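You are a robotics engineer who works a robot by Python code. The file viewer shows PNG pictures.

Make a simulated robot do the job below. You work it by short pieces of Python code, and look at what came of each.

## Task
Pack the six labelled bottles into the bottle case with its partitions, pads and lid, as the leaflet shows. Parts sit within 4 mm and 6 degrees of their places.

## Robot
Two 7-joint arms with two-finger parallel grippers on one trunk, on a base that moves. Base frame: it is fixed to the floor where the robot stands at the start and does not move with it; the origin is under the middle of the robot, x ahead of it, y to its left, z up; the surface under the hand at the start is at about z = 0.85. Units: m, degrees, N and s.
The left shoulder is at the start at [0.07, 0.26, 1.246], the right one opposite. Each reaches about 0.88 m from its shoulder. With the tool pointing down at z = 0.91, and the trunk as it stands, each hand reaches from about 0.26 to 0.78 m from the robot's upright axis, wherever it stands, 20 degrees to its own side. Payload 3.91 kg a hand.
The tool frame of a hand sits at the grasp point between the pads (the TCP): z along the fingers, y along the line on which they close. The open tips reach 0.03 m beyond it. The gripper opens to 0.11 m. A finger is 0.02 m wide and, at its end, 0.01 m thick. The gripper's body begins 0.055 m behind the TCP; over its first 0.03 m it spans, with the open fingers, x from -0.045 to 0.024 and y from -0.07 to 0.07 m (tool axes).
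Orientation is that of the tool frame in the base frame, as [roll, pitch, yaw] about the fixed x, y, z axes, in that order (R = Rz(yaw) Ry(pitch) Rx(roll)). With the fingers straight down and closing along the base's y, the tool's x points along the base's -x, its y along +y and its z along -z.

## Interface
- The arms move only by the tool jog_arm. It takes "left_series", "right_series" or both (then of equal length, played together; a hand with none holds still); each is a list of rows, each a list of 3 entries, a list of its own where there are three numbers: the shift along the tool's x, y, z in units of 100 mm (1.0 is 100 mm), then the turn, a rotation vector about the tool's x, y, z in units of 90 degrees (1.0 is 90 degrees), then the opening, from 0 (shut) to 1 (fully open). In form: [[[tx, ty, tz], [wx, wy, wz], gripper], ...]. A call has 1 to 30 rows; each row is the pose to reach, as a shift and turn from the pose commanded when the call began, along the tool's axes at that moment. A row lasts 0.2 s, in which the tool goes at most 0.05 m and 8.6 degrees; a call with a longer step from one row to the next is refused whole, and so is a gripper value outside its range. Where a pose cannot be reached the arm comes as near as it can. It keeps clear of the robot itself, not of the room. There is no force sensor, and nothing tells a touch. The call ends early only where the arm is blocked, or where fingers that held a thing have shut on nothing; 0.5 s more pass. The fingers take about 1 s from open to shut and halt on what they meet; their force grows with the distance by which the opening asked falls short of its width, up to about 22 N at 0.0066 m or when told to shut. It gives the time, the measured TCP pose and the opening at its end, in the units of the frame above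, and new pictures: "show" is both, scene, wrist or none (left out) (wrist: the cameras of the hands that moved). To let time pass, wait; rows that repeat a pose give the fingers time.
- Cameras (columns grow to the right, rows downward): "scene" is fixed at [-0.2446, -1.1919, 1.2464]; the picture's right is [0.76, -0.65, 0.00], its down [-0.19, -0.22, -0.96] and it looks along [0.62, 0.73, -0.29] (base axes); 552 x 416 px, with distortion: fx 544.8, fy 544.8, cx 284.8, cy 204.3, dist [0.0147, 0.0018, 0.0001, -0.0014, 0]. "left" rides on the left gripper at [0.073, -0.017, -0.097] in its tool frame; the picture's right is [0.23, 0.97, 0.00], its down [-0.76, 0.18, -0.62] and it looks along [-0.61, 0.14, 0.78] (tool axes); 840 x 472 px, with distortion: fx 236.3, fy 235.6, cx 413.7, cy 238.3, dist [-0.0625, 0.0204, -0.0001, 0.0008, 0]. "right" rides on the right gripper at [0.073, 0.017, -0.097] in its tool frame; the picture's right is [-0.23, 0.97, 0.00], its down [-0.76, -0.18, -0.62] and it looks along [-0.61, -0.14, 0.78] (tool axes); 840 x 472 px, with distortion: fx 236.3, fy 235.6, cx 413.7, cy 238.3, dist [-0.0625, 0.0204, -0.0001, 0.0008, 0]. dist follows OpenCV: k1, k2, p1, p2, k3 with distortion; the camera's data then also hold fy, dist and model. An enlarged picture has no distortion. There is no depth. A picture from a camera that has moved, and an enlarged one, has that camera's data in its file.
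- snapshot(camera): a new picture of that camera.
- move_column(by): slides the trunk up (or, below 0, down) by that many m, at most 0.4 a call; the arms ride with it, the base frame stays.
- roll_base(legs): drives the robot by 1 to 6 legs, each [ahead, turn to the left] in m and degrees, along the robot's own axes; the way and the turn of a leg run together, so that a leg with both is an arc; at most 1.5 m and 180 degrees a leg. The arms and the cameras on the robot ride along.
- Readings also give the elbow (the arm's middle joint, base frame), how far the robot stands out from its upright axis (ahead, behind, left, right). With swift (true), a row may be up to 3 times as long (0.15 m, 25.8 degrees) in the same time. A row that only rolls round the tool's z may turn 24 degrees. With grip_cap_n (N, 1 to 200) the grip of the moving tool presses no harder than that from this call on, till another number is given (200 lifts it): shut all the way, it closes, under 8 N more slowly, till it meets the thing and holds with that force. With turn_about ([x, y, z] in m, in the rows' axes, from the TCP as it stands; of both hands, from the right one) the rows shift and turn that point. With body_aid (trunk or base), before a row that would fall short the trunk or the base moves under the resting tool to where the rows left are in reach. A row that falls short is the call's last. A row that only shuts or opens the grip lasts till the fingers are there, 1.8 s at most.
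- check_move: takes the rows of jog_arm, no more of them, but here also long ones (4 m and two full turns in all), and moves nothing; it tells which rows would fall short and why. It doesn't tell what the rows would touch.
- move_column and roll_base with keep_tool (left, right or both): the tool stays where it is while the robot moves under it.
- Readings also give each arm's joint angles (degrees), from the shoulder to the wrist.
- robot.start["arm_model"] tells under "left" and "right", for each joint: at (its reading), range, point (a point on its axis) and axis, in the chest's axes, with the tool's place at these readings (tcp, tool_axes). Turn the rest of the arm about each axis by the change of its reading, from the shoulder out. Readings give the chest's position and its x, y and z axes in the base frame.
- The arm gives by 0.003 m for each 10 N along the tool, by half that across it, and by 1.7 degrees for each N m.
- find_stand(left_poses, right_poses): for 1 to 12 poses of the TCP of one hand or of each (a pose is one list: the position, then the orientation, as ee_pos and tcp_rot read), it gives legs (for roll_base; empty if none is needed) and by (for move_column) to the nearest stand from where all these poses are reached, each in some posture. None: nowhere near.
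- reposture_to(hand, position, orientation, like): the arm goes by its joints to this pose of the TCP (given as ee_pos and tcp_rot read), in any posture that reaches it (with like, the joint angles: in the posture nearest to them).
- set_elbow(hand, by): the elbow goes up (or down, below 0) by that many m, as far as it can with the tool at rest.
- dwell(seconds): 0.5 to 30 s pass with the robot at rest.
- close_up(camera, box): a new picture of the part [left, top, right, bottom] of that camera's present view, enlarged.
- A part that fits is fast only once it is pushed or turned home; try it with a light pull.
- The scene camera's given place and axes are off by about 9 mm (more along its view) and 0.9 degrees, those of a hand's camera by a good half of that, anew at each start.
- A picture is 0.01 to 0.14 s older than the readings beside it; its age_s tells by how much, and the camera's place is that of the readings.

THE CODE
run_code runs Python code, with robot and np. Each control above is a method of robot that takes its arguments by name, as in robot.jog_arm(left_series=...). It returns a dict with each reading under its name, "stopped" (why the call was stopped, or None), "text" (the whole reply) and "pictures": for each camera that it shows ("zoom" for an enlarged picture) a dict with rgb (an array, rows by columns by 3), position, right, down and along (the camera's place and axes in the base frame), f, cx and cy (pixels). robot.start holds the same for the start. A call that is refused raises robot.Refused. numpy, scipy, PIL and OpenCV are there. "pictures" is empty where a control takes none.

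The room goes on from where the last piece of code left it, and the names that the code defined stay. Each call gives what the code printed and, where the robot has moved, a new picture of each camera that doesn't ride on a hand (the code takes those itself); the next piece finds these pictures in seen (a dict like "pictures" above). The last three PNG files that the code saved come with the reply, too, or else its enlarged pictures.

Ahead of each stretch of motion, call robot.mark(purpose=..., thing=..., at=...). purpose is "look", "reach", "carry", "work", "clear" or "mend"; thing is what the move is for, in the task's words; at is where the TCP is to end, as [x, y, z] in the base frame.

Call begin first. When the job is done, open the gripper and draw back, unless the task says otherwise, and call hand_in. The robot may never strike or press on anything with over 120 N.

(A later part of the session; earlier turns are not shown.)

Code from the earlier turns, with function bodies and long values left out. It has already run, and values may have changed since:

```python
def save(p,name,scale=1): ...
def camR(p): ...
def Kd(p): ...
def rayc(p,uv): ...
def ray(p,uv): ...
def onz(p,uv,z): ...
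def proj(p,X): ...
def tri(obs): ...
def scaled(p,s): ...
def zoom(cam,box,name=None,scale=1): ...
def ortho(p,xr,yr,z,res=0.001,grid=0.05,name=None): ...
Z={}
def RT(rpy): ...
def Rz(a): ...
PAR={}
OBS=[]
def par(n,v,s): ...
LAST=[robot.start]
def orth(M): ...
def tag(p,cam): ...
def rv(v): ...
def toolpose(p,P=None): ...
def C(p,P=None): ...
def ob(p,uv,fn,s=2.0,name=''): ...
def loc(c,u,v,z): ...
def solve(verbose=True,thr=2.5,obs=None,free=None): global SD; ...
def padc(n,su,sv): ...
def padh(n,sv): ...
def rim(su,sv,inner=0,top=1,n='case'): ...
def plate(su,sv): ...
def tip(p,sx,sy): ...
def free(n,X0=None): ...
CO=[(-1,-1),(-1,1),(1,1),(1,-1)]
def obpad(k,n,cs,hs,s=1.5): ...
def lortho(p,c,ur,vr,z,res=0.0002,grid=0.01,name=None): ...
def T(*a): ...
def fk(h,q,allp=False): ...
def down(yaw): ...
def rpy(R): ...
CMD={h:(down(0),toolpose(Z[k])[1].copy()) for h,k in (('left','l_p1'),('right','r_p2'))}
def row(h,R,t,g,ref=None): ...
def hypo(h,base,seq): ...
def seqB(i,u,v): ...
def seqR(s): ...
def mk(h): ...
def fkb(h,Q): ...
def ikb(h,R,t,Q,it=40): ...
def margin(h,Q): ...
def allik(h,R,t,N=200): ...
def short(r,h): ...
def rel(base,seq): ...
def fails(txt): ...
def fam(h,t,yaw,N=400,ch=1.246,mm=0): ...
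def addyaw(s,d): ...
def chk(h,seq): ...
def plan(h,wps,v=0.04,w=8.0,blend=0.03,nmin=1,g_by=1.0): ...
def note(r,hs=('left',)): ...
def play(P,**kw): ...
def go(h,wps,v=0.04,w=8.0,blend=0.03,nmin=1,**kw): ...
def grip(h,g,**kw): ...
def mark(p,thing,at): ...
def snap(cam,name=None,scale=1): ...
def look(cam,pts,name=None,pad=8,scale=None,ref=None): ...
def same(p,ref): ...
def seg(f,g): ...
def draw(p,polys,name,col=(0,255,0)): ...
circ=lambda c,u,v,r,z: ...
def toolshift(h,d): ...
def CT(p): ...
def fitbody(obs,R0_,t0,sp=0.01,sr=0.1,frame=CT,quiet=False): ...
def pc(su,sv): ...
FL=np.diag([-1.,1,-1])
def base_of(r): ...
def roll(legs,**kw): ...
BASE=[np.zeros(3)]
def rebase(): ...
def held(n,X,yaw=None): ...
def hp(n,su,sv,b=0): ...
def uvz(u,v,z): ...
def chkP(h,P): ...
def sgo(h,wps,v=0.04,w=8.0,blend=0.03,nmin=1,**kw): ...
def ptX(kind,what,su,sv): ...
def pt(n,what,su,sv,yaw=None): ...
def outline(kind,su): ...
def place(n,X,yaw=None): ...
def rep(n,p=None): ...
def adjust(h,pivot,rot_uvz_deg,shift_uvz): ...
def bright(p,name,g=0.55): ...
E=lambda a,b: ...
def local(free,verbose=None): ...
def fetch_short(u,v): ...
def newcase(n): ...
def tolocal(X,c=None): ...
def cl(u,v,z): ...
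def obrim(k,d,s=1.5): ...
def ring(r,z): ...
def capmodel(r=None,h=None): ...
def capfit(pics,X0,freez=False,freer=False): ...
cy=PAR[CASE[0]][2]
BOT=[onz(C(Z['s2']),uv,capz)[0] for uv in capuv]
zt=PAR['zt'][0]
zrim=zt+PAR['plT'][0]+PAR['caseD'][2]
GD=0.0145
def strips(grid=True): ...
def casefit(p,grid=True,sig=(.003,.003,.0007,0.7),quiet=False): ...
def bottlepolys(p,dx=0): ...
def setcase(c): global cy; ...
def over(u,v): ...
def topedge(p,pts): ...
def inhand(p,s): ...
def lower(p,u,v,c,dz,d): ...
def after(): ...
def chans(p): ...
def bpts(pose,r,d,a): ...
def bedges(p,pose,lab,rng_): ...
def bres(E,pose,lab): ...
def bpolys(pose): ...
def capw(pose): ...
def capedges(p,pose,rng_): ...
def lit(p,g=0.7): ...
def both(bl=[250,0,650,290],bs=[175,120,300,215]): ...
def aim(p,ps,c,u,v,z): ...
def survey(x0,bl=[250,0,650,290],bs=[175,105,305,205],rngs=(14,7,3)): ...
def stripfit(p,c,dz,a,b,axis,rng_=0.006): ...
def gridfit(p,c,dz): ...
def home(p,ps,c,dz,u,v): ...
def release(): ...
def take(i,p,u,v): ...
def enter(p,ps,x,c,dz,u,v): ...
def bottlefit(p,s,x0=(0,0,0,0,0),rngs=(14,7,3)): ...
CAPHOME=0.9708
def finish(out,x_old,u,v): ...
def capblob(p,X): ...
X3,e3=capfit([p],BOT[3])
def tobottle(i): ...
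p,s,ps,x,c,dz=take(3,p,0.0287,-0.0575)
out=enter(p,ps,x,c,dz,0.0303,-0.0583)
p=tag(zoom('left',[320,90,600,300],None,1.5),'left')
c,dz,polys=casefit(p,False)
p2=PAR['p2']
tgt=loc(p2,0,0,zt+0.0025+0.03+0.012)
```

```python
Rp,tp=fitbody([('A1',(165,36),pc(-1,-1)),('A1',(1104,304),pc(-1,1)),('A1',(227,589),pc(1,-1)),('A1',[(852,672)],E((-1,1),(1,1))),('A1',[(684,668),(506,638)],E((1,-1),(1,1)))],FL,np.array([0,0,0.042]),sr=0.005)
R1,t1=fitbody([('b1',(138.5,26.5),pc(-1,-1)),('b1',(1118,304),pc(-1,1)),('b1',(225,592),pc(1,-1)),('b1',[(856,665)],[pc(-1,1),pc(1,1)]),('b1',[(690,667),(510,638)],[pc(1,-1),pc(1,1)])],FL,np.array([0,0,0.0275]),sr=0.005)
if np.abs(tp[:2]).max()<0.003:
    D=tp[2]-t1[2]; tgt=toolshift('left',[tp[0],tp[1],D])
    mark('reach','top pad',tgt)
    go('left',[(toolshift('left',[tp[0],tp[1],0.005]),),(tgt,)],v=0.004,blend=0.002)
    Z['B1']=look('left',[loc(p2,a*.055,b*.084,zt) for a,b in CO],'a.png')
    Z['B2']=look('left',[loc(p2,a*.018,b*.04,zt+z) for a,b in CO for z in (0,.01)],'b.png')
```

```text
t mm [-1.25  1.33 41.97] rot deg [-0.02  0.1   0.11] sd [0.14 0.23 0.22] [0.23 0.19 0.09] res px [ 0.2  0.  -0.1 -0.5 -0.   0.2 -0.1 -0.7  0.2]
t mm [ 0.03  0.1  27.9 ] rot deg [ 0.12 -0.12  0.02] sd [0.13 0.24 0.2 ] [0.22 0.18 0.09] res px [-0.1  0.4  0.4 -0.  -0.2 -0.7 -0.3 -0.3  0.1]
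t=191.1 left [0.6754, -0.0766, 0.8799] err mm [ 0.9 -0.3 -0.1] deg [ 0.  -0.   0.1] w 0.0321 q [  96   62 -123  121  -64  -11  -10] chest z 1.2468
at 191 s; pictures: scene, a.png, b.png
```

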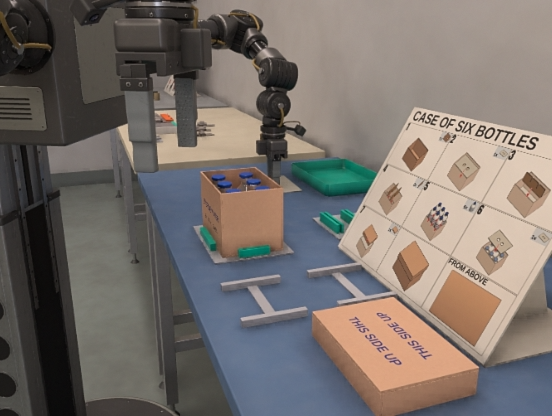

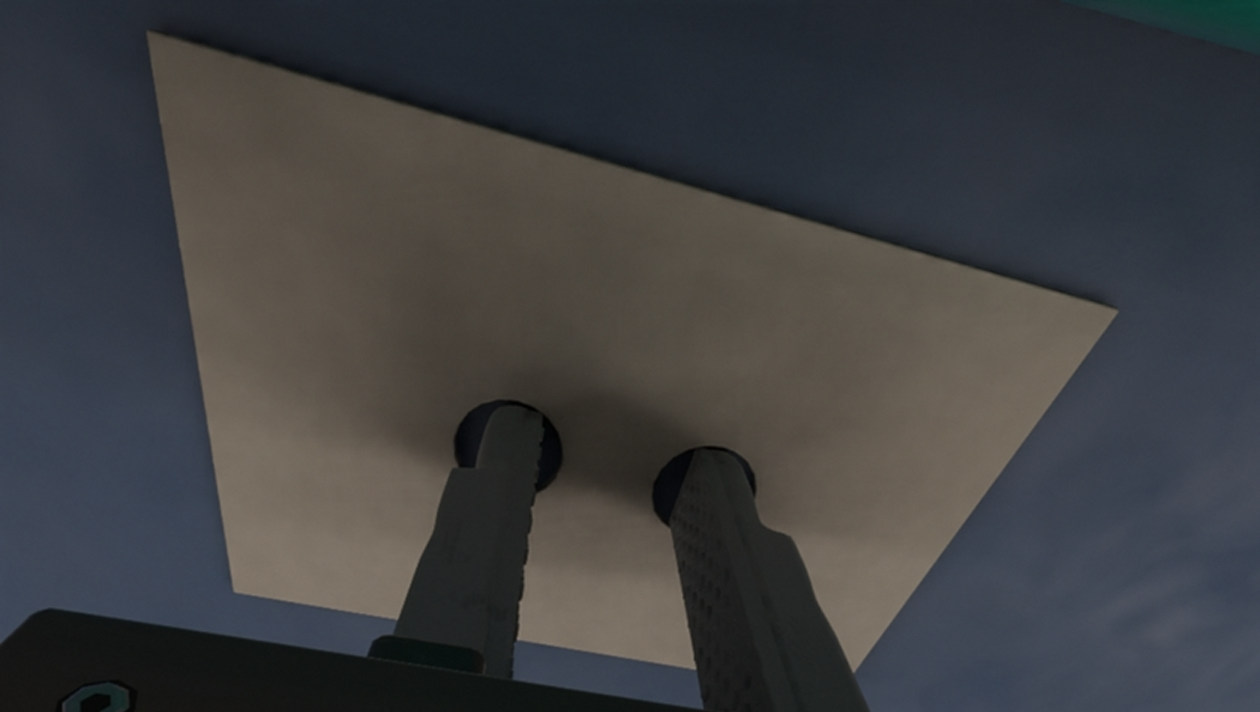

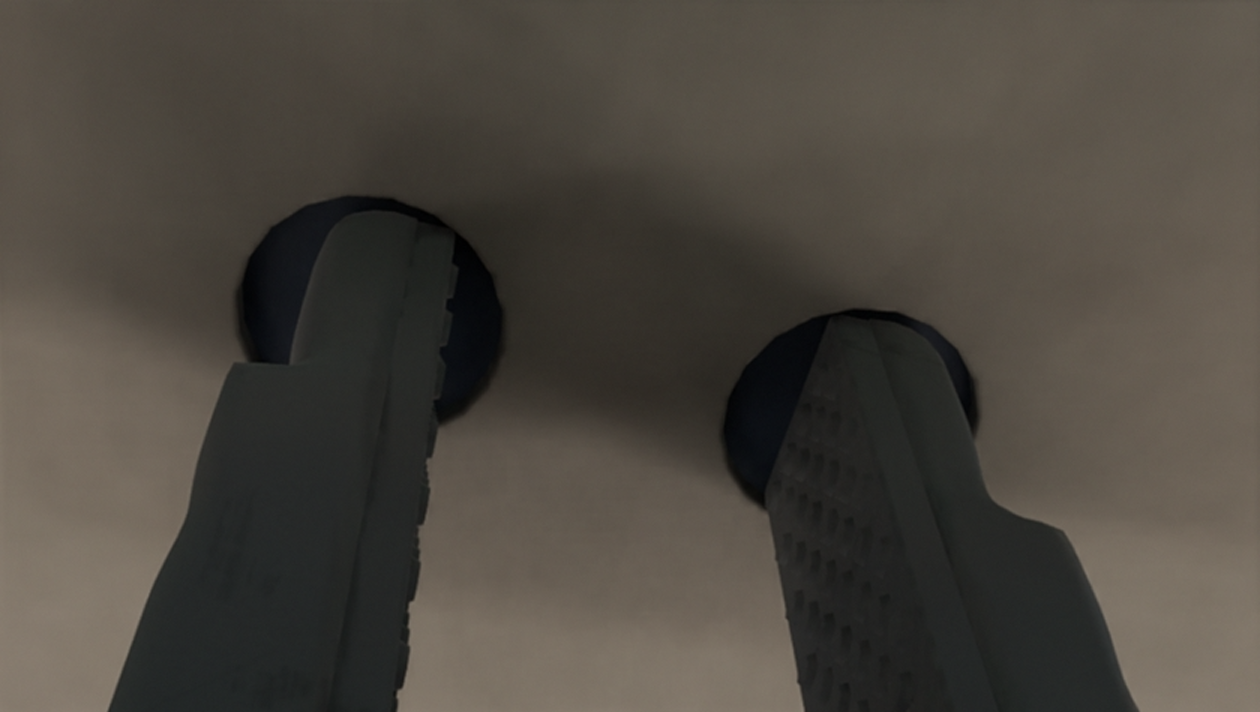

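```python
Rp,tp=fitbody([('B1',(147,31.5),pc(-1,-1)),('B1',(1119,311),pc(-1,1)),('B1',(234,591),pc(1,-1)),('B1',[(856,670)],E((-1,1),(1,1))),('B1',[(694,669),(521,640)],E((1,-1),(1,1)))],FL,np.array([0,0,0.028]),sr=0.005)
if tp[2]<0.0288:
    grip('left',0.0,grip_cap_n=15)
    assert 0.017<LAST[0]['left_gripper_width']<0.024
    mark('carry','top pad',cl(0,0,1.001))
    t0=CMD['left'][1].copy()
    sgo('left',[(t0+[0,0,0.06],),(t0*0.75+cl(0,0,t0[2])*0.25+[0,0,0.15],),(cl(0,0,1.032),cy+180),(cl(0,0,1.011),)],v=0.032,blend=0.04)
    Z['C1']=tag(zoom('left',[235,0,625,290],'a.png',1.5),'left')
    Z['C2']=tag(zoom('scene',[192,135,292,205],'b.png',2),'scene')
```

```text
t mm [ 0.4  -0.61 28.06] rot deg [-0.1   0.09  0.16] sd [0.13 0.24 0.2 ] [0.22 0.18 0.09] res px [ 0.2  0.  -0.  -0.4 -0.1  0.5 -0.2 -0.1  0.1]
t=192.4 left [0.6753, -0.0766, 0.8803] err mm [ 0.8 -0.3  0.3] deg [ 0.  -0.   0.1] w 0.0202 q [  96   62 -123  121  -64  -11   -9] chest z 1.2469 
t=196.6 left [0.359, -0.3548, 1.0116] err mm [2.3 2.1 0.6] deg [-0.   0.2 -0.1] w 0.0202 q [ 109   -4 -106  113  -66   11   54] chest z 1.2468
at 197 s; pictures: scene, a.png, b.png
```

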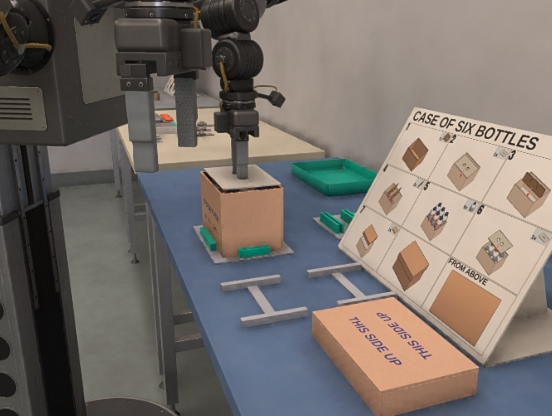

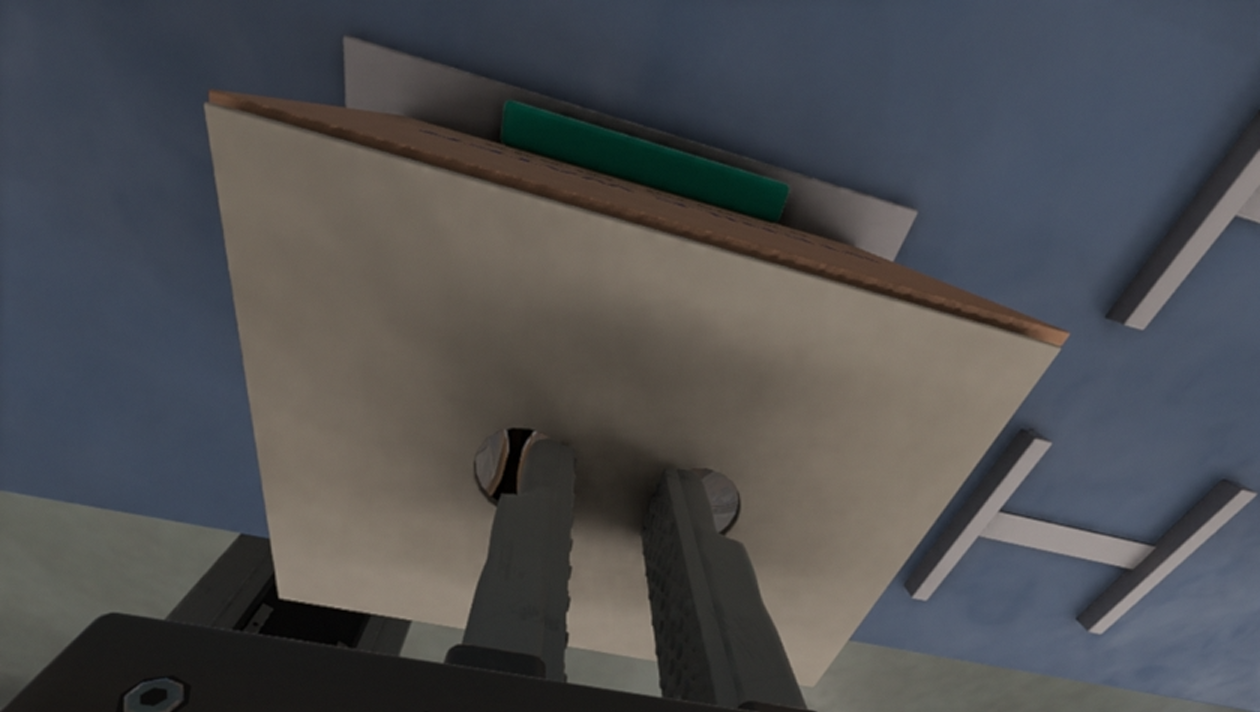

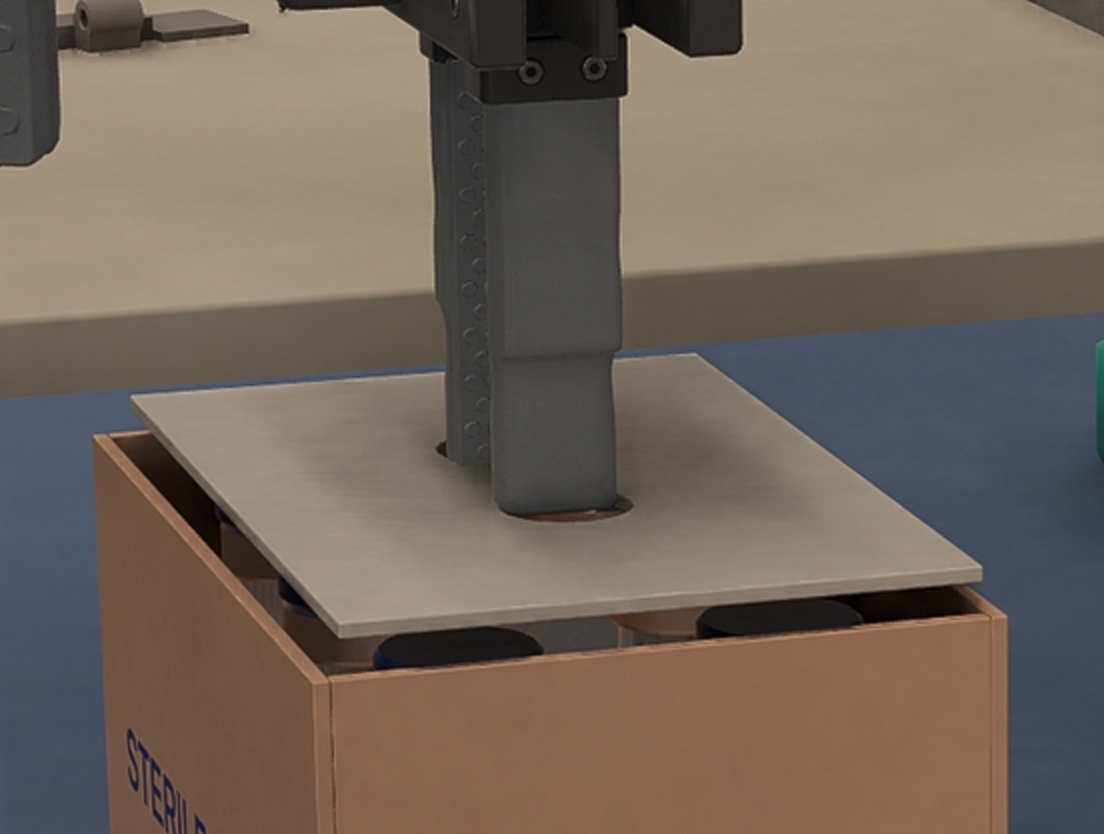

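```python
n0=len(OBS); newcase('caseP')
par('h5',[0.357,-0.354,0.984,0,0,0],[.01]*3+[.05]*3)
for c_,uv in {(1,1):(204,103),(1,-1):(1060,349),(-1,-1):(814,687),(-1,1):(278,598)}.items(): ob('C1',uv,hp('h5',*c_),1.5,'held')
for c_,uv in {(-1,1):(131,396),(-1,-1):(338,625),(1,-1):(982,567),(1,1):(695,353),(-1,-1,1):(339,640),(1,-1,1):(982,581)}.items(): ob('C2',uv,hp('h5',*c_),1.5,'held')
obrim('C1',{(1,1):(209,91),(1,-1):(1070,334)})
obrim('C2',{(-1,1):(92,435),(-1,-1):(312,684),(1,-1):(1007,617),(-1,1,1):(111,437),(-1,-1,1):(327,675),(1,-1,1):(983,613)})
ob('C1',(343,38),plate(1,1)); ob('C1',(917,212),plate(1,-1))
solve(verbose=['caseP'],free=['caseP','h5',Z['C1']['stop']],obs=OBS[n0:])
rep('h5','C1'); dyaw=PAR['caseP'][2]-cy-np.degrees(PAR['h5'][5]); print('dyaw',dyaw)
```

```text
rms 0.4087978870227427
caseP [  0.3561  -0.3564 -21.1431] +- [0.0002 0.0002 0.0672]
h5 uvz [0.0024 0.0019 0.9828] rot about u,v,z [ 0.032   0.1453 -0.295 ]
tool [0.0022 0.0018 1.0113] cmd [ 0.0008 -0.0003  1.011 ] tool rot vs cmd [-0.0142  0.2574 -0.1445] yaw -21.33054014573241 in tool [ 0.0003 -0.0001  0.0285]
dyaw 0.33794747898052896
at 197 s; pictures: none, as the robot has not moved
```

```python
Rn,t0=adjust('left',PAR['h5'][:3],[0,-0.12,0.32],[-0.0024,-0.0018,0]); cy=PAR['caseP'][2]
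play({'left':[(Rn,t0-[0,0,z],0.0) for z in (0.0005,0.002,0.004,0.006,0.008,0.0097)]})
Z['D1']=tag(zoom('left',[235,0,625,290],None,1.5),'left'); bright(Z['D1'],'a.png',0.7)
Z['D2']=tag(zoom('scene',[192,135,292,205],'b.png',2),'scene')
```

```text
t=198.3 left [0.3548, -0.3577, 1.0027] err mm [1.  0.  1.4] deg [ 0.2  0.  -0. ] w 0.0202 q [ 108   -4 -107  112  -66   10   54] chest z 1.2455
at 198 s; pictures: scene, a.png, b.png
```

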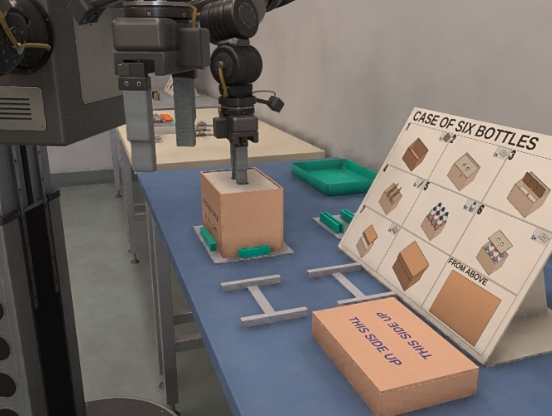

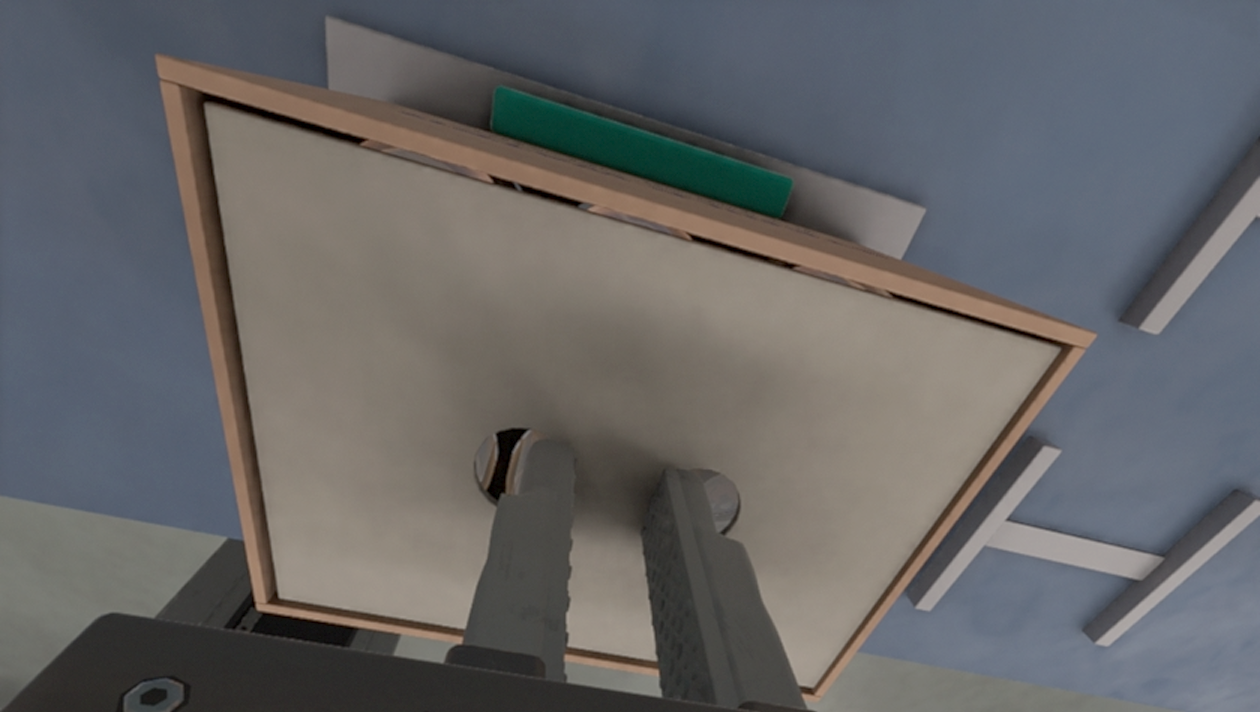

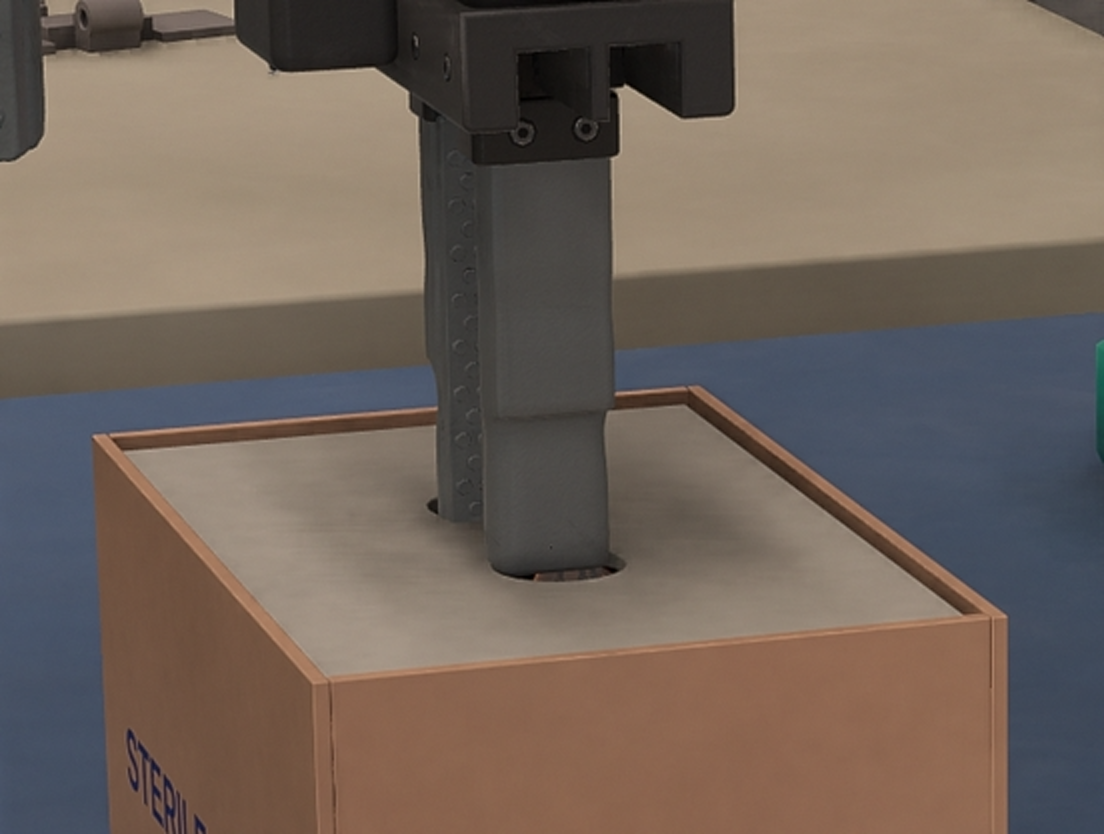

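```python
mark('clear','top pad',cl(0,0,1.07))
grip('left',0.033/0.11)
go('left',[(CMD['left'][1]+[0,0,0.07],)],v=0.022)
Z['E1']=look('left',[cl(a*.06,b*.09,zrim) for a,b in CO],None); bright(Z['E1'],'a.png',0.7)
Z['E2']=tag(zoom('right',[405,165,545,285],'b.png',1.5),'right')
Z['E3']=snap('right','c.png',1.5)
n0=len(OBS); par('lid',[0.24,-0.82,-21],[.02,.02,5]); par('lidD',[0.184,0.126,0.035],.005)
def lidc(su,sv,top=1,n='lid'): return lambda P: loc(P[n],su*P['lidD'][1]/2,sv*P['lidD'][0]/2,P['zt'][0]+top*P['lidD'][2])
for c_,uv in {(-1,1):(96,238),(1,1):(545,156),(1,-1):(1015,543),(-1,-1):(472,677),(-1,1,0):(93,365),(-1,-1,0):(467,832),(1,-1,0):(997,690)}.items(): ob('s_lid',uv,lidc(*c_),1.5,'lid')
for c_,uv in {(1,1):(704,346),(1,-1):(191,271),(1,1,0):(760,335)}.items(): ob('r_lid',uv,lidc(*c_),1.5,'lid')
solve(free=['lid','lidD'],obs=OBS[n0:]); print(tolocal(np.r_[PAR['lid'][:2],0]),tolocal(np.r_[BASE[0][:2],0]))
```

```text
t=198.9 left [0.3543, -0.3579, 1.0004] err mm [ 0.5 -0.2 -0.9] deg [ 0.2  0.  -0. ] w 0.033 q [ 108   -5 -107  112  -66   10   54] chest z 1.2461 
t=200.3 left [0.3541, -0.3571, 1.0708] err mm [ 0.3  0.6 -0.5] deg [ 0.2  0.  -0. ] w 0.033 q [ 116   -3 -101  113  -68   19   55] chest z 1.2463 
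rms 0.661052502887967
lid [  0.2394  -0.8207 -20.7294] +- [0.0002 0.0002 0.0807]
lidD [0.1842 0.1262 0.0351] +- [0.0003 0.0003 0.0002]
[ 0.0586 -0.4752  0.    ] [-0.3364  0.1969  0.    ]
at 200 s; pictures: scene, a.png, b.png, c.png
```

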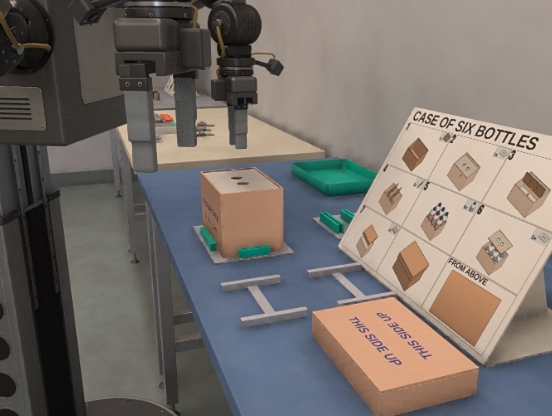

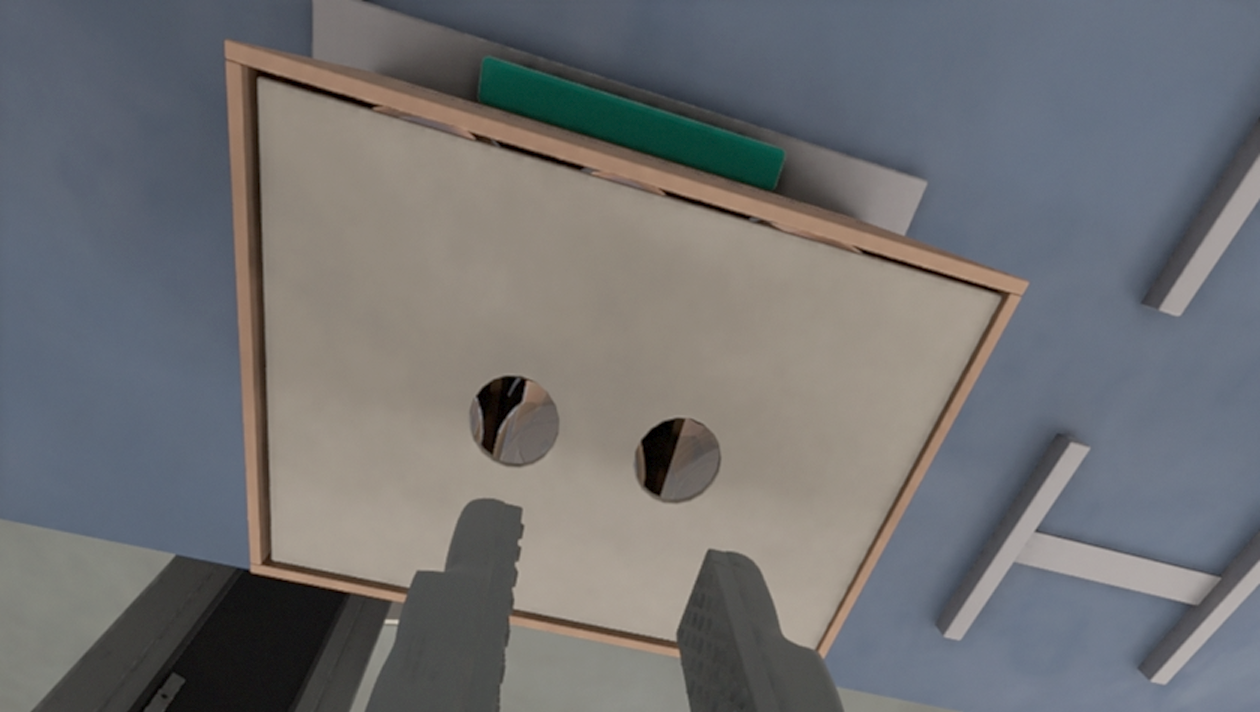

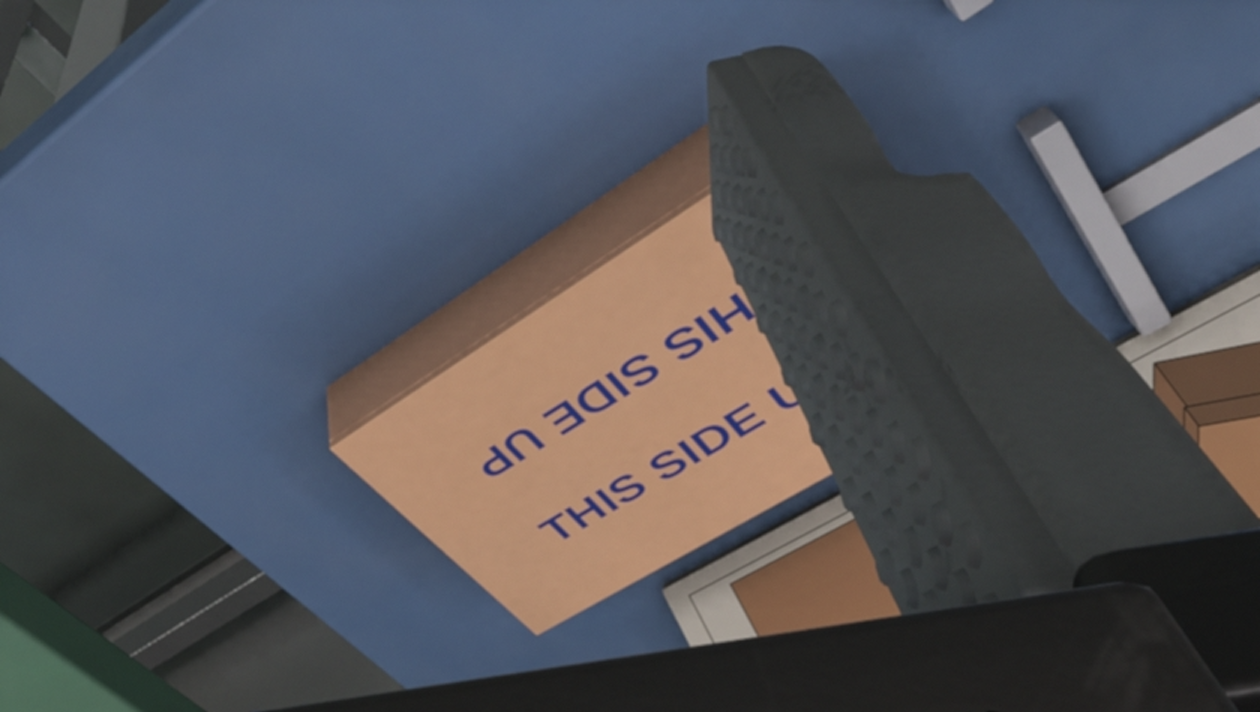

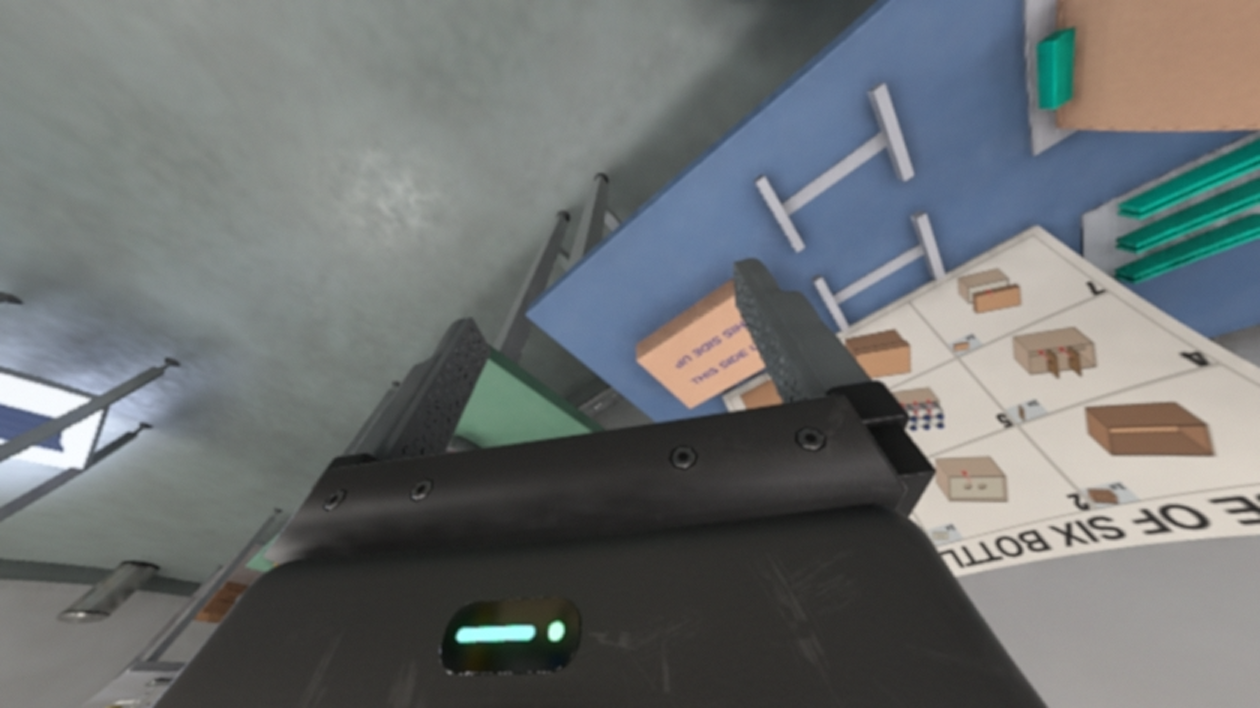

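```python
print('floor',tolocal(onz(C(Z['E3']),[(174,363),(147,428),(20,300),(602,178),(563,215),(155,570)],0)))
print('H',tolocal(onz(C(Z['E3']),[(758,180),(799,250),(816,282),(840,330)],zt+0.012)),'corner',tolocal(onz(C(Z['E3']),[(527,316),(895,1)],zt)))
def lidR(side,tilt,cam_out=True,yaw=0):
    """side +1: left end. Tool leans outward by tilt."""
    return Rz(yaw)@rv([-side*np.radians(tilt),0,0])@down(-90*side if cam_out else 90*side)
def lidT(side,tilt,ctr,zc,yaw=0,gap=0):
    """TCP for which the fingertips' inner edge touches the lid's end at height zc"""
    R=lidR(side,tilt,True,yaw); return np.r_[ctr[:2],zc]+Rz(yaw)@[0,side*(PAR['lidD'][0]/2+gap),0]-R@[-0.01,0,0.03]
def inbase(seq):
    b=BASE[0]; return [(Rz(b[2])@t+[b[0],b[1],0],Rz(b[2])@R) for t,R in seq]
print(lidR(1,30))
for tilt,out_ in ((0,True),(15,True),(25,True),(25,False),(40,False)):
  for ub in (-0.40,-0.45,-0.50):
    res_=[]
    for m in (1,-1):
        A=np.array([0.0586-ub,-0.2376*m]);B=np.array([-ub,0.2376*m]); R=lidR(1,tilt,out_)
        seq=[(lidT(1,tilt,A,1.0),R),(lidT(1,tilt,A,0.865),R),(lidT(1,tilt,A,0.95),R),(lidT(1,tilt,(A+B)/2,1.01),R),(lidT(1,tilt,B,1.01),R),(lidT(1,tilt,B,0.955),R)]
        res_.append(fails(chk('left',inbase(seq))))
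    print(tilt,out_,ub,res_)
```

```text
floor [[-0.8942 -2.707   0.    ]
 [-0.892  -3.4437  0.    ]
 [-1.3266 -2.6939  0.    ]
 [-0.0978 -0.5988  0.    ]
 [-0.1    -0.781   0.    ]
 [-0.4618 -6.1338  0.    ]]
H [[-0.0928 -0.3307  0.8616]
 [ 0.0059 -0.3305  0.8616]
 [ 0.0585 -0.3318  0.8616]
 [ 0.15   -0.335   0.8616]] corner [[-0.1388 -0.6448  0.8496]
 [-0.1381 -0.1769  0.8496]]
[[-0.     1.     0.   ]
 [ 0.866  0.    -0.5  ]
 [-0.5   -0.    -0.866]]
0 True -0.4 ['ok', 'ok']
0 True -0.45 ['2,3', 'ok']
0 True -0.5 ['1,2,3', 'ok']
15 True -0.4 ['ok', 'ok']
15 True -0.45 ['ok', 'ok']
15 True -0.5 ['ok', 'ok']
25 True -0.4 ['ok', 'ok']
25 True -0.45 ['ok', 'ok']
25 True -0.5 ['ok', 'ok']
25 False -0.4 ['ok', 'ok']
25 False -0.45 ['ok', 'ok']
25 False -0.5 ['ok', 'ok']
40 False -0.4 ['ok', 'ok']
40 False -0.45 ['ok', 'ok']
40 False -0.5 ['ok', 'ok']
at 200 s; pictures: scene
```

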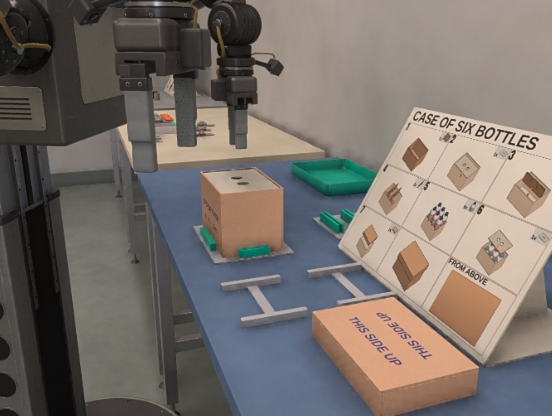

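```python
for tilt,out_ in ((20,True),(30,True),(20,False),(35,False),(50,False)):
  for ub in (-0.42,-0.47,-0.52):
    A=np.array([0.0586-ub,-0.2376]);B=np.array([-ub,0.2376]); R=lidR(-1,tilt,out_)
    seq=[(lidT(-1,tilt,A,1.0),R),(lidT(-1,tilt,A,0.865),R),(lidT(-1,tilt,A,0.95),R),(lidT(-1,tilt,(A+B)/2,1.01),R),(lidT(-1,tilt,B,1.01),R),(lidT(-1,tilt,B,0.955),R)]
    txt=chk('right',inbase(seq)); print(tilt,out_,ub,txt[:170])
tilt=20; ub=-0.45; A=np.array([0.0586-ub,-0.2376])
print(lidT(-1,tilt,A,1.0)); fam('right',lidT(-1,tilt,A,1.0),lidR(-1,tilt))
print('here'); fam('right',np.array([0.428,-0.494,1.154]),0)
```

```text
20 True -0.42 right hand would fall short: row 4, 5, 6 (row 4: joint 1, 2 at its end (1 is at the shoulder); short by 0.034 m and 0.0 degrees; the last pose is in reach with the trunk 
20 True -0.47 right hand would fall short: row 2, 4, 5, 6 (row 2: joint 1, 2 at its end (1 is at the shoulder); short by 0.01 m and 0.0 degrees; the last pose is in reach with the trun
20 True -0.52 right hand would fall short: row 2, 3, 4, 5, 6 (row 2: joint 1, 2 at its end (1 is at the shoulder); short by 0.046 m and 0.0 degrees; another posture of the arm reaches 
30 True -0.42 right hand would fall short: row 5, 6 (row 5: joint 1, 2 at its end (1 is at the shoulder); short by 0.231 m and 0.0 degrees; the last pose is in reach with the trunk mov
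30 True -0.47 right hand would fall short: row 2, 4, 5, 6 (row 2: joint 1, 2 at its end (1 is at the shoulder); short by 0.025 m and 0.0 degrees; the last pose is in reach with the tru
30 True -0.52 right hand would fall short: row 2, 3, 4, 5, 6 (row 2: joint 1, 2 at its end (1 is at the shoulder); short by 0.058 m and 0.0 degrees; another posture of the arm reaches 
20 False -0.42 right hand would fall short: row 1, 2, 3, 4, 5, 6 (row 1: joint 5, 7 at its end (1 is at the shoulder); short by 0.111 m and 51.0 degrees; the last pose is in reach with 
20 False -0.47 right hand would fall short: row 1, 2, 3, 4, 5, 6 (row 1: joint 5, 7 at its end (1 is at the shoulder); short by 0.114 m and 48.0 degrees; the last pose is in reach with 
20 False -0.52 right hand would fall short: row 1, 2, 3, 4, 5, 6 (row 1: joint 5, 7 at its end (1 is at the shoulder); short by 0.118 m and 45.0 degrees; another posture of the arm reac
35 False -0.42 right hand would fall short: row 1, 2, 3, 4, 5, 6 (row 1: joint 5, 7 at its end (1 is at the shoulder); short by 0.097 m and 46.0 degrees; the last pose is in reach with 
35 False -0.47 right hand would fall short: row 1, 2, 3, 4, 5, 6 (row 1: joint 1, 5, 7 at its end (1 is at the shoulder); short by 0.097 m and 43.0 degrees; another posture of the arm r
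35 False -0.52 right hand would fall short: row 1, 2, 3, 4, 5, 6 (row 1: joint 1, 7 at its end (1 is at the shoulder); short by 0.099 m and 39.0 degrees; another posture of the arm reac
50 False -0.42 right hand would fall short: row 1, 2, 3, 4, 5, 6 (row 1: joint 1, 7 at its end (1 is at the shoulder); short by 0.082 m and 40.0 degrees; the last pose is in reach with 
50 False -0.47 right hand would fall short: row 1, 2, 3, 4, 5, 6 (row 1: joint 1, 7 at its end (1 is at the shoulder); short by 0.083 m and 37.0 degrees; another posture of the arm reac
50 False -0.52 right hand would fall short: row 1, 2, 3, 4, 5, 6 (row 1: joint 1, 7 at its end (1 is at the shoulder); short by 0.087 m and 35.0 degrees; another posture of the arm reac
[ 0.5086 -0.3494  1.0248]
    [ 89  57 -81  99 -84  15  44] [ 0.3  -0.56  1.25]
    [100  57 -98 101 -74  19  47] [ 0.3  -0.56  1.28]
    [ 110   55 -116  102  -64   23   49] [ 0.3  -0.55  1.32]
    [-66 126  58 103 -59  24  51] [ 0.3  -0.55  1.33]
    [ 120   52 -133  103  -52   26   53] [ 0.3  -0.54  1.35]
    [110  -8 117  99  84  15  96] [ 0.43 -0.23  1.36]
    [-57 130  41 104 -46  27  55] [ 0.3  -0.54  1.37]
    [-50 136  25 105 -32  30  59] [ 0.31 -0.51  1.4 ]
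    [119  -3 132 102  67  22  91] [ 0.41 -0.27  1.41]
    [-46 146   9 106 -13  32  66] [ 0.32 -0.47  1.44]
    [125   4 144 103  51  26  87] [ 0.39 -0.3   1.44]
here
    [-30 122  37 107 -84  27 126] [ 0.2  -0.57  1.42]
    [117  -6  90 107  84  27 167] [ 0.41 -0.25  1.42]
    [ 150   58 -143  107  -84   27  126] [ 0.2  -0.57  1.42]
    [-23 128  21 109 -71  31 129] [ 0.19 -0.55  1.46]
    [127  -5 103 109  68  31 164] [ 0.38 -0.26  1.47]
    [-19 139   3 110 -51  35 133] [ 0.19 -0.51  1.51]
    [137  -2 118 111  49  35 160] [ 0.34 -0.28  1.51]
    [144   2 129 111  33  38 156] [ 0.31 -0.3   1.54]
    [150   8 140 112  17  39 151] [ 0.27 -0.33  1.56]
at 200 s; pictures: scene
```

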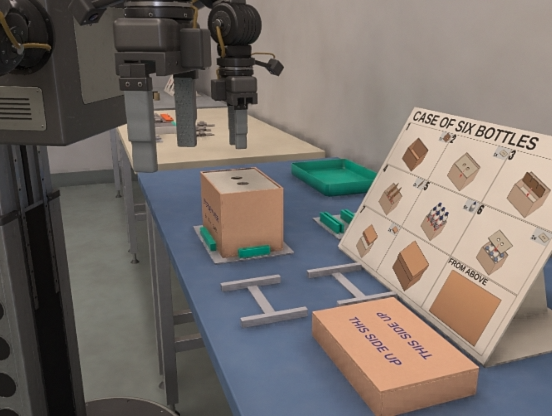

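```python
q0=np.array(LAST[0]['right_joint angles']); tgt=np.array([0.49,-0.35,1.10]); Rr=lidR(-1,20)
Q,e,_=ikb('right',Rr,tgt-[0,0,1.246],[112,55,-108,104,-68,28,49]); q1=Q[0]; print(q1,e)
Qs=np.linspace(q0,q1,11); R_,t_,pts,_=fkb('right',Qs)
b=BASE[0]
for a,el in zip(t_,pts[:,3]): print(np.round(a+[0,0,1.246],3),np.round(tolocal(Rz(b[2])@a+[b[0],b[1],1.246]),3),np.round(el+[0,0,1.246],2))
print(proj(C(Z['E3']),[[-0.2446,-1.1919,0],[-0.2446,-1.1919,0.6],[-0.2446,-1.1919,1.0]]))
```

```text
[ 116.9132   57.3463 -108.6678  105.503   -74.3207   28.1117   51.7122] [0.]
[ 0.428 -0.494  1.155] [-0.191 -0.441  1.155] [ 0.19 -0.54  1.47]
[ 0.392 -0.544  1.154] [-0.247 -0.468  1.154] [ 0.13 -0.57  1.45]
[ 0.363 -0.569  1.133] [-0.284 -0.476  1.133] [ 0.08 -0.6   1.41]
[ 0.35  -0.57   1.099] [-0.295 -0.471  1.099] [ 0.06 -0.62  1.36]
[ 0.356 -0.548  1.065] [-0.281 -0.454  1.065] [ 0.06 -0.63  1.31]
[ 0.375 -0.511  1.039] [-0.246 -0.431  1.039] [ 0.08 -0.64  1.27]
[ 0.402 -0.466  1.027] [-0.201 -0.403  1.027] [ 0.12 -0.64  1.24]
[ 0.43 -0.42  1.03] [-0.155 -0.376  1.03 ] [ 0.17 -0.63  1.23]
[ 0.454 -0.382  1.044] [-0.116 -0.354  1.044] [ 0.22 -0.61  1.25]
[ 0.474 -0.357  1.067] [-0.086 -0.341  1.067] [ 0.26 -0.59  1.29]
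[ 0.49 -0.35  1.1 ] [-0.069 -0.342  1.1  ] [ 0.28 -0.56  1.34]
[[488.3557 222.2753]
 [406.7161 310.8598]
 [265.0337 469.1255]]
at 200 s; pictures: none, as the robot has not moved
```

```python
TILT=20; ub=-0.45
lid=PAR['lid']; zc=zt+0.019
tgt=np.array([0.5,-0.355,1.035]); Rr=lidR(-1,TILT)
Q,e,_=ikb('right',Rr,tgt-[0,0,1.246],[108,55,-110,104,-66,22,49]); print(Q,e)
(tw,Rw),=inbase([(tgt,Rr)])
mark('reach','lid',lidT(-1,TILT,lid,zc,lid[2]))
r=robot.reposture_to(hand='right',position=[float(a) for a in tw],orientation=rpy(Rw),like=[float(a) for a in Q[0]])
CMD['right']=(Rw,tw); note(r,('right','left')); print(r['stands out'])
```

```text
[[ 109.0533   57.3768 -110.8709  103.3474  -68.0294   22.6077   48.7677]] [0.]
t=204.9 right [0.1709, -0.6627, 1.0364] err mm [-0.4 -0.8  1.4] deg [ 0.3 -0.  -0.1] w 0.1099 q [ 107   58 -107  103  -70   22   48] chest z 1.2464 
t=204.9 left [0.3545, -0.357, 1.0709] err mm [ 0.7  0.7 -0.4] deg [ 0.2  0.  -0. ] w 0.033 q [ 116   -3 -101  113  -68   19   55] chest z 1.2464 
[0.57, 0.284, 0.323, 0.642]
at 205 s; pictures: scene
```

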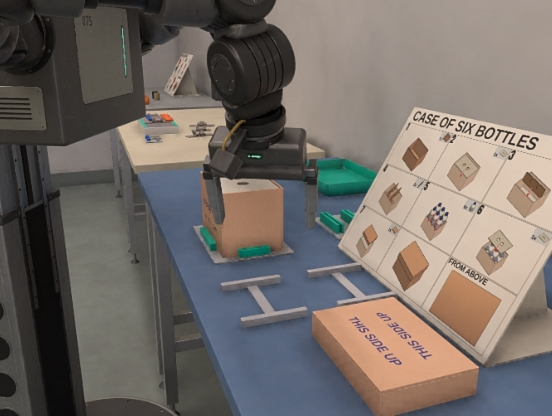

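```python
SIDE={'left':1,'right':-1}
def chk2(S): return robot.check_move(**{h+'_series':[row(h,R,t,0.6) for t,R in S[h]] for h in S})['text']
for ub,vb,hd in [(-0.45,-0.2376,0),(-0.42,-0.2376,0),(-0.48,-0.2376,0),(-0.45,-0.21,0),(-0.45,-0.265,0),(-0.45,-0.2376,3),(-0.45,-0.2376,-3),(-0.45,-0.15,-10),(-0.45,-0.1,-15),(-0.45,-0.06,-20),(-0.42,-0.1,-15),(-0.44,0.0,-28)]:
    A=Rz(-hd)@np.array([0.0586-ub,-0.4752-vb,0]);B=Rz(-hd)@np.array([-ub,-vb,0]); S={}
    for h,sd in SIDE.items():
        R=lidR(sd,TILT,True,-hd); S[h]=inbase([(lidT(sd,TILT,c_,z,-hd),R) for c_,z in ((A,1.0),(A,0.865),(A,0.95),((A+B)/2,1.01),(B,1.01),(B,0.955))])
    print(ub,vb,hd,chk2(S)[:200])
```

```text
-0.45 -0.2376 0 every row is in reach
-0.42 -0.2376 0 every row is in reach
-0.48 -0.2376 0 every row is in reach
-0.45 -0.21 0 every row is in reach
-0.45 -0.265 0 every row is in reach
-0.45 -0.2376 3 every row is in reach
-0.45 -0.2376 -3 every row is in reach
-0.45 -0.15 -10 every row is in reach
-0.45 -0.1 -15 every row is in reach
-0.45 -0.06 -20 every row is in reach
-0.42 -0.1 -15 every row is in reach
-0.44 0.0 -28 left hand would fall short: row 5, 6 (row 5: joint 4 at its end (1 is at the shoulder); short by 0.08 m and 0.0 degrees; the last pose is in reach with the trunk moved by 0.05 m; with body_aid the rob
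at 205 s; pictures: scene
```

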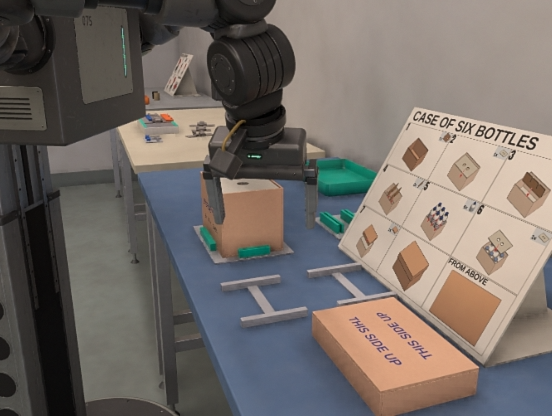

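```python
ub,vb,hd=-0.45,-0.15,-10
b=BASE[0]; goal=cl(ub,vb,0); d=goal[:2]-b[:2]; dirn=np.degrees(np.arctan2(d[1],d[0]))
legs=[[0,float(dirn-b[2])],[float(np.linalg.norm(d)),0],[0,float(cy+hd-dirn)]]; print(legs)
mark('reach','lid',lidT(-1,TILT,lid,zc,lid[2]))
r=roll(legs); rebase(); print(tolocal(np.r_[BASE[0][:2],0]),BASE[0][2]-cy)
Z['F1']=snap('left','a.png',1.5); Z['F2']=snap('right','b.png',1.5)
```

```text
[[0, -80.07374921272408], [0.3650028337349982, 0], [0, 98.13171730302855]]
t: 215.0
left_ee_pos: [0.2139, -0.5502, 1.0715]
left_tcp_rot: [-179.9, 0.0, -3.1]
left_gripper_width: 0.033
left_joint angles: [115.9, -2.6, -101.2, 112.8, -68.4, 19.2, 54.7]
left_elbow: [0.3536, -0.3672, 1.4042]
right_ee_pos: [0.1331, -0.897, 1.0341]
right_tcp_rot: [180.0, 19.9, -121.5]
right_gripper_width: 0.1099
right_joint angles: [106.6, 57.9, -106.7, 103.3, -70.6, 21.6, 48.3]
right_elbow: [-0.1572, -0.9643, 1.3036]
trunk travel left (down, up): [-0.756, 0.184]
robot x, y, heading: [-0.1088, -0.333, -31.5]
stands out: [0.57, 0.284, 0.323, 0.641]
chest position: [-0.1081, -0.334, 1.2456]
chest axes: [[0.8534, -0.5212, -0.0003], [0.5212, 0.8534, 0.0], [0.0002, -0.0002, 1.0]]
left [ 0.2145 -0.5522  1.0713] [-0.0006  0.002   0.0002] [179.9996648970422, -0.11999937614340266, -3.0787833258631916]
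right [ 0.1336 -0.8976  1.035 ] [-0.0005  0.0006 -0.0009] [179.99999999999997, 20.000000000000004, -121.41381188338367]
[-0.441  -0.1466  0.    ] -10.270701206421645
at 215 s; pictures: scene, a.png, b.png
```

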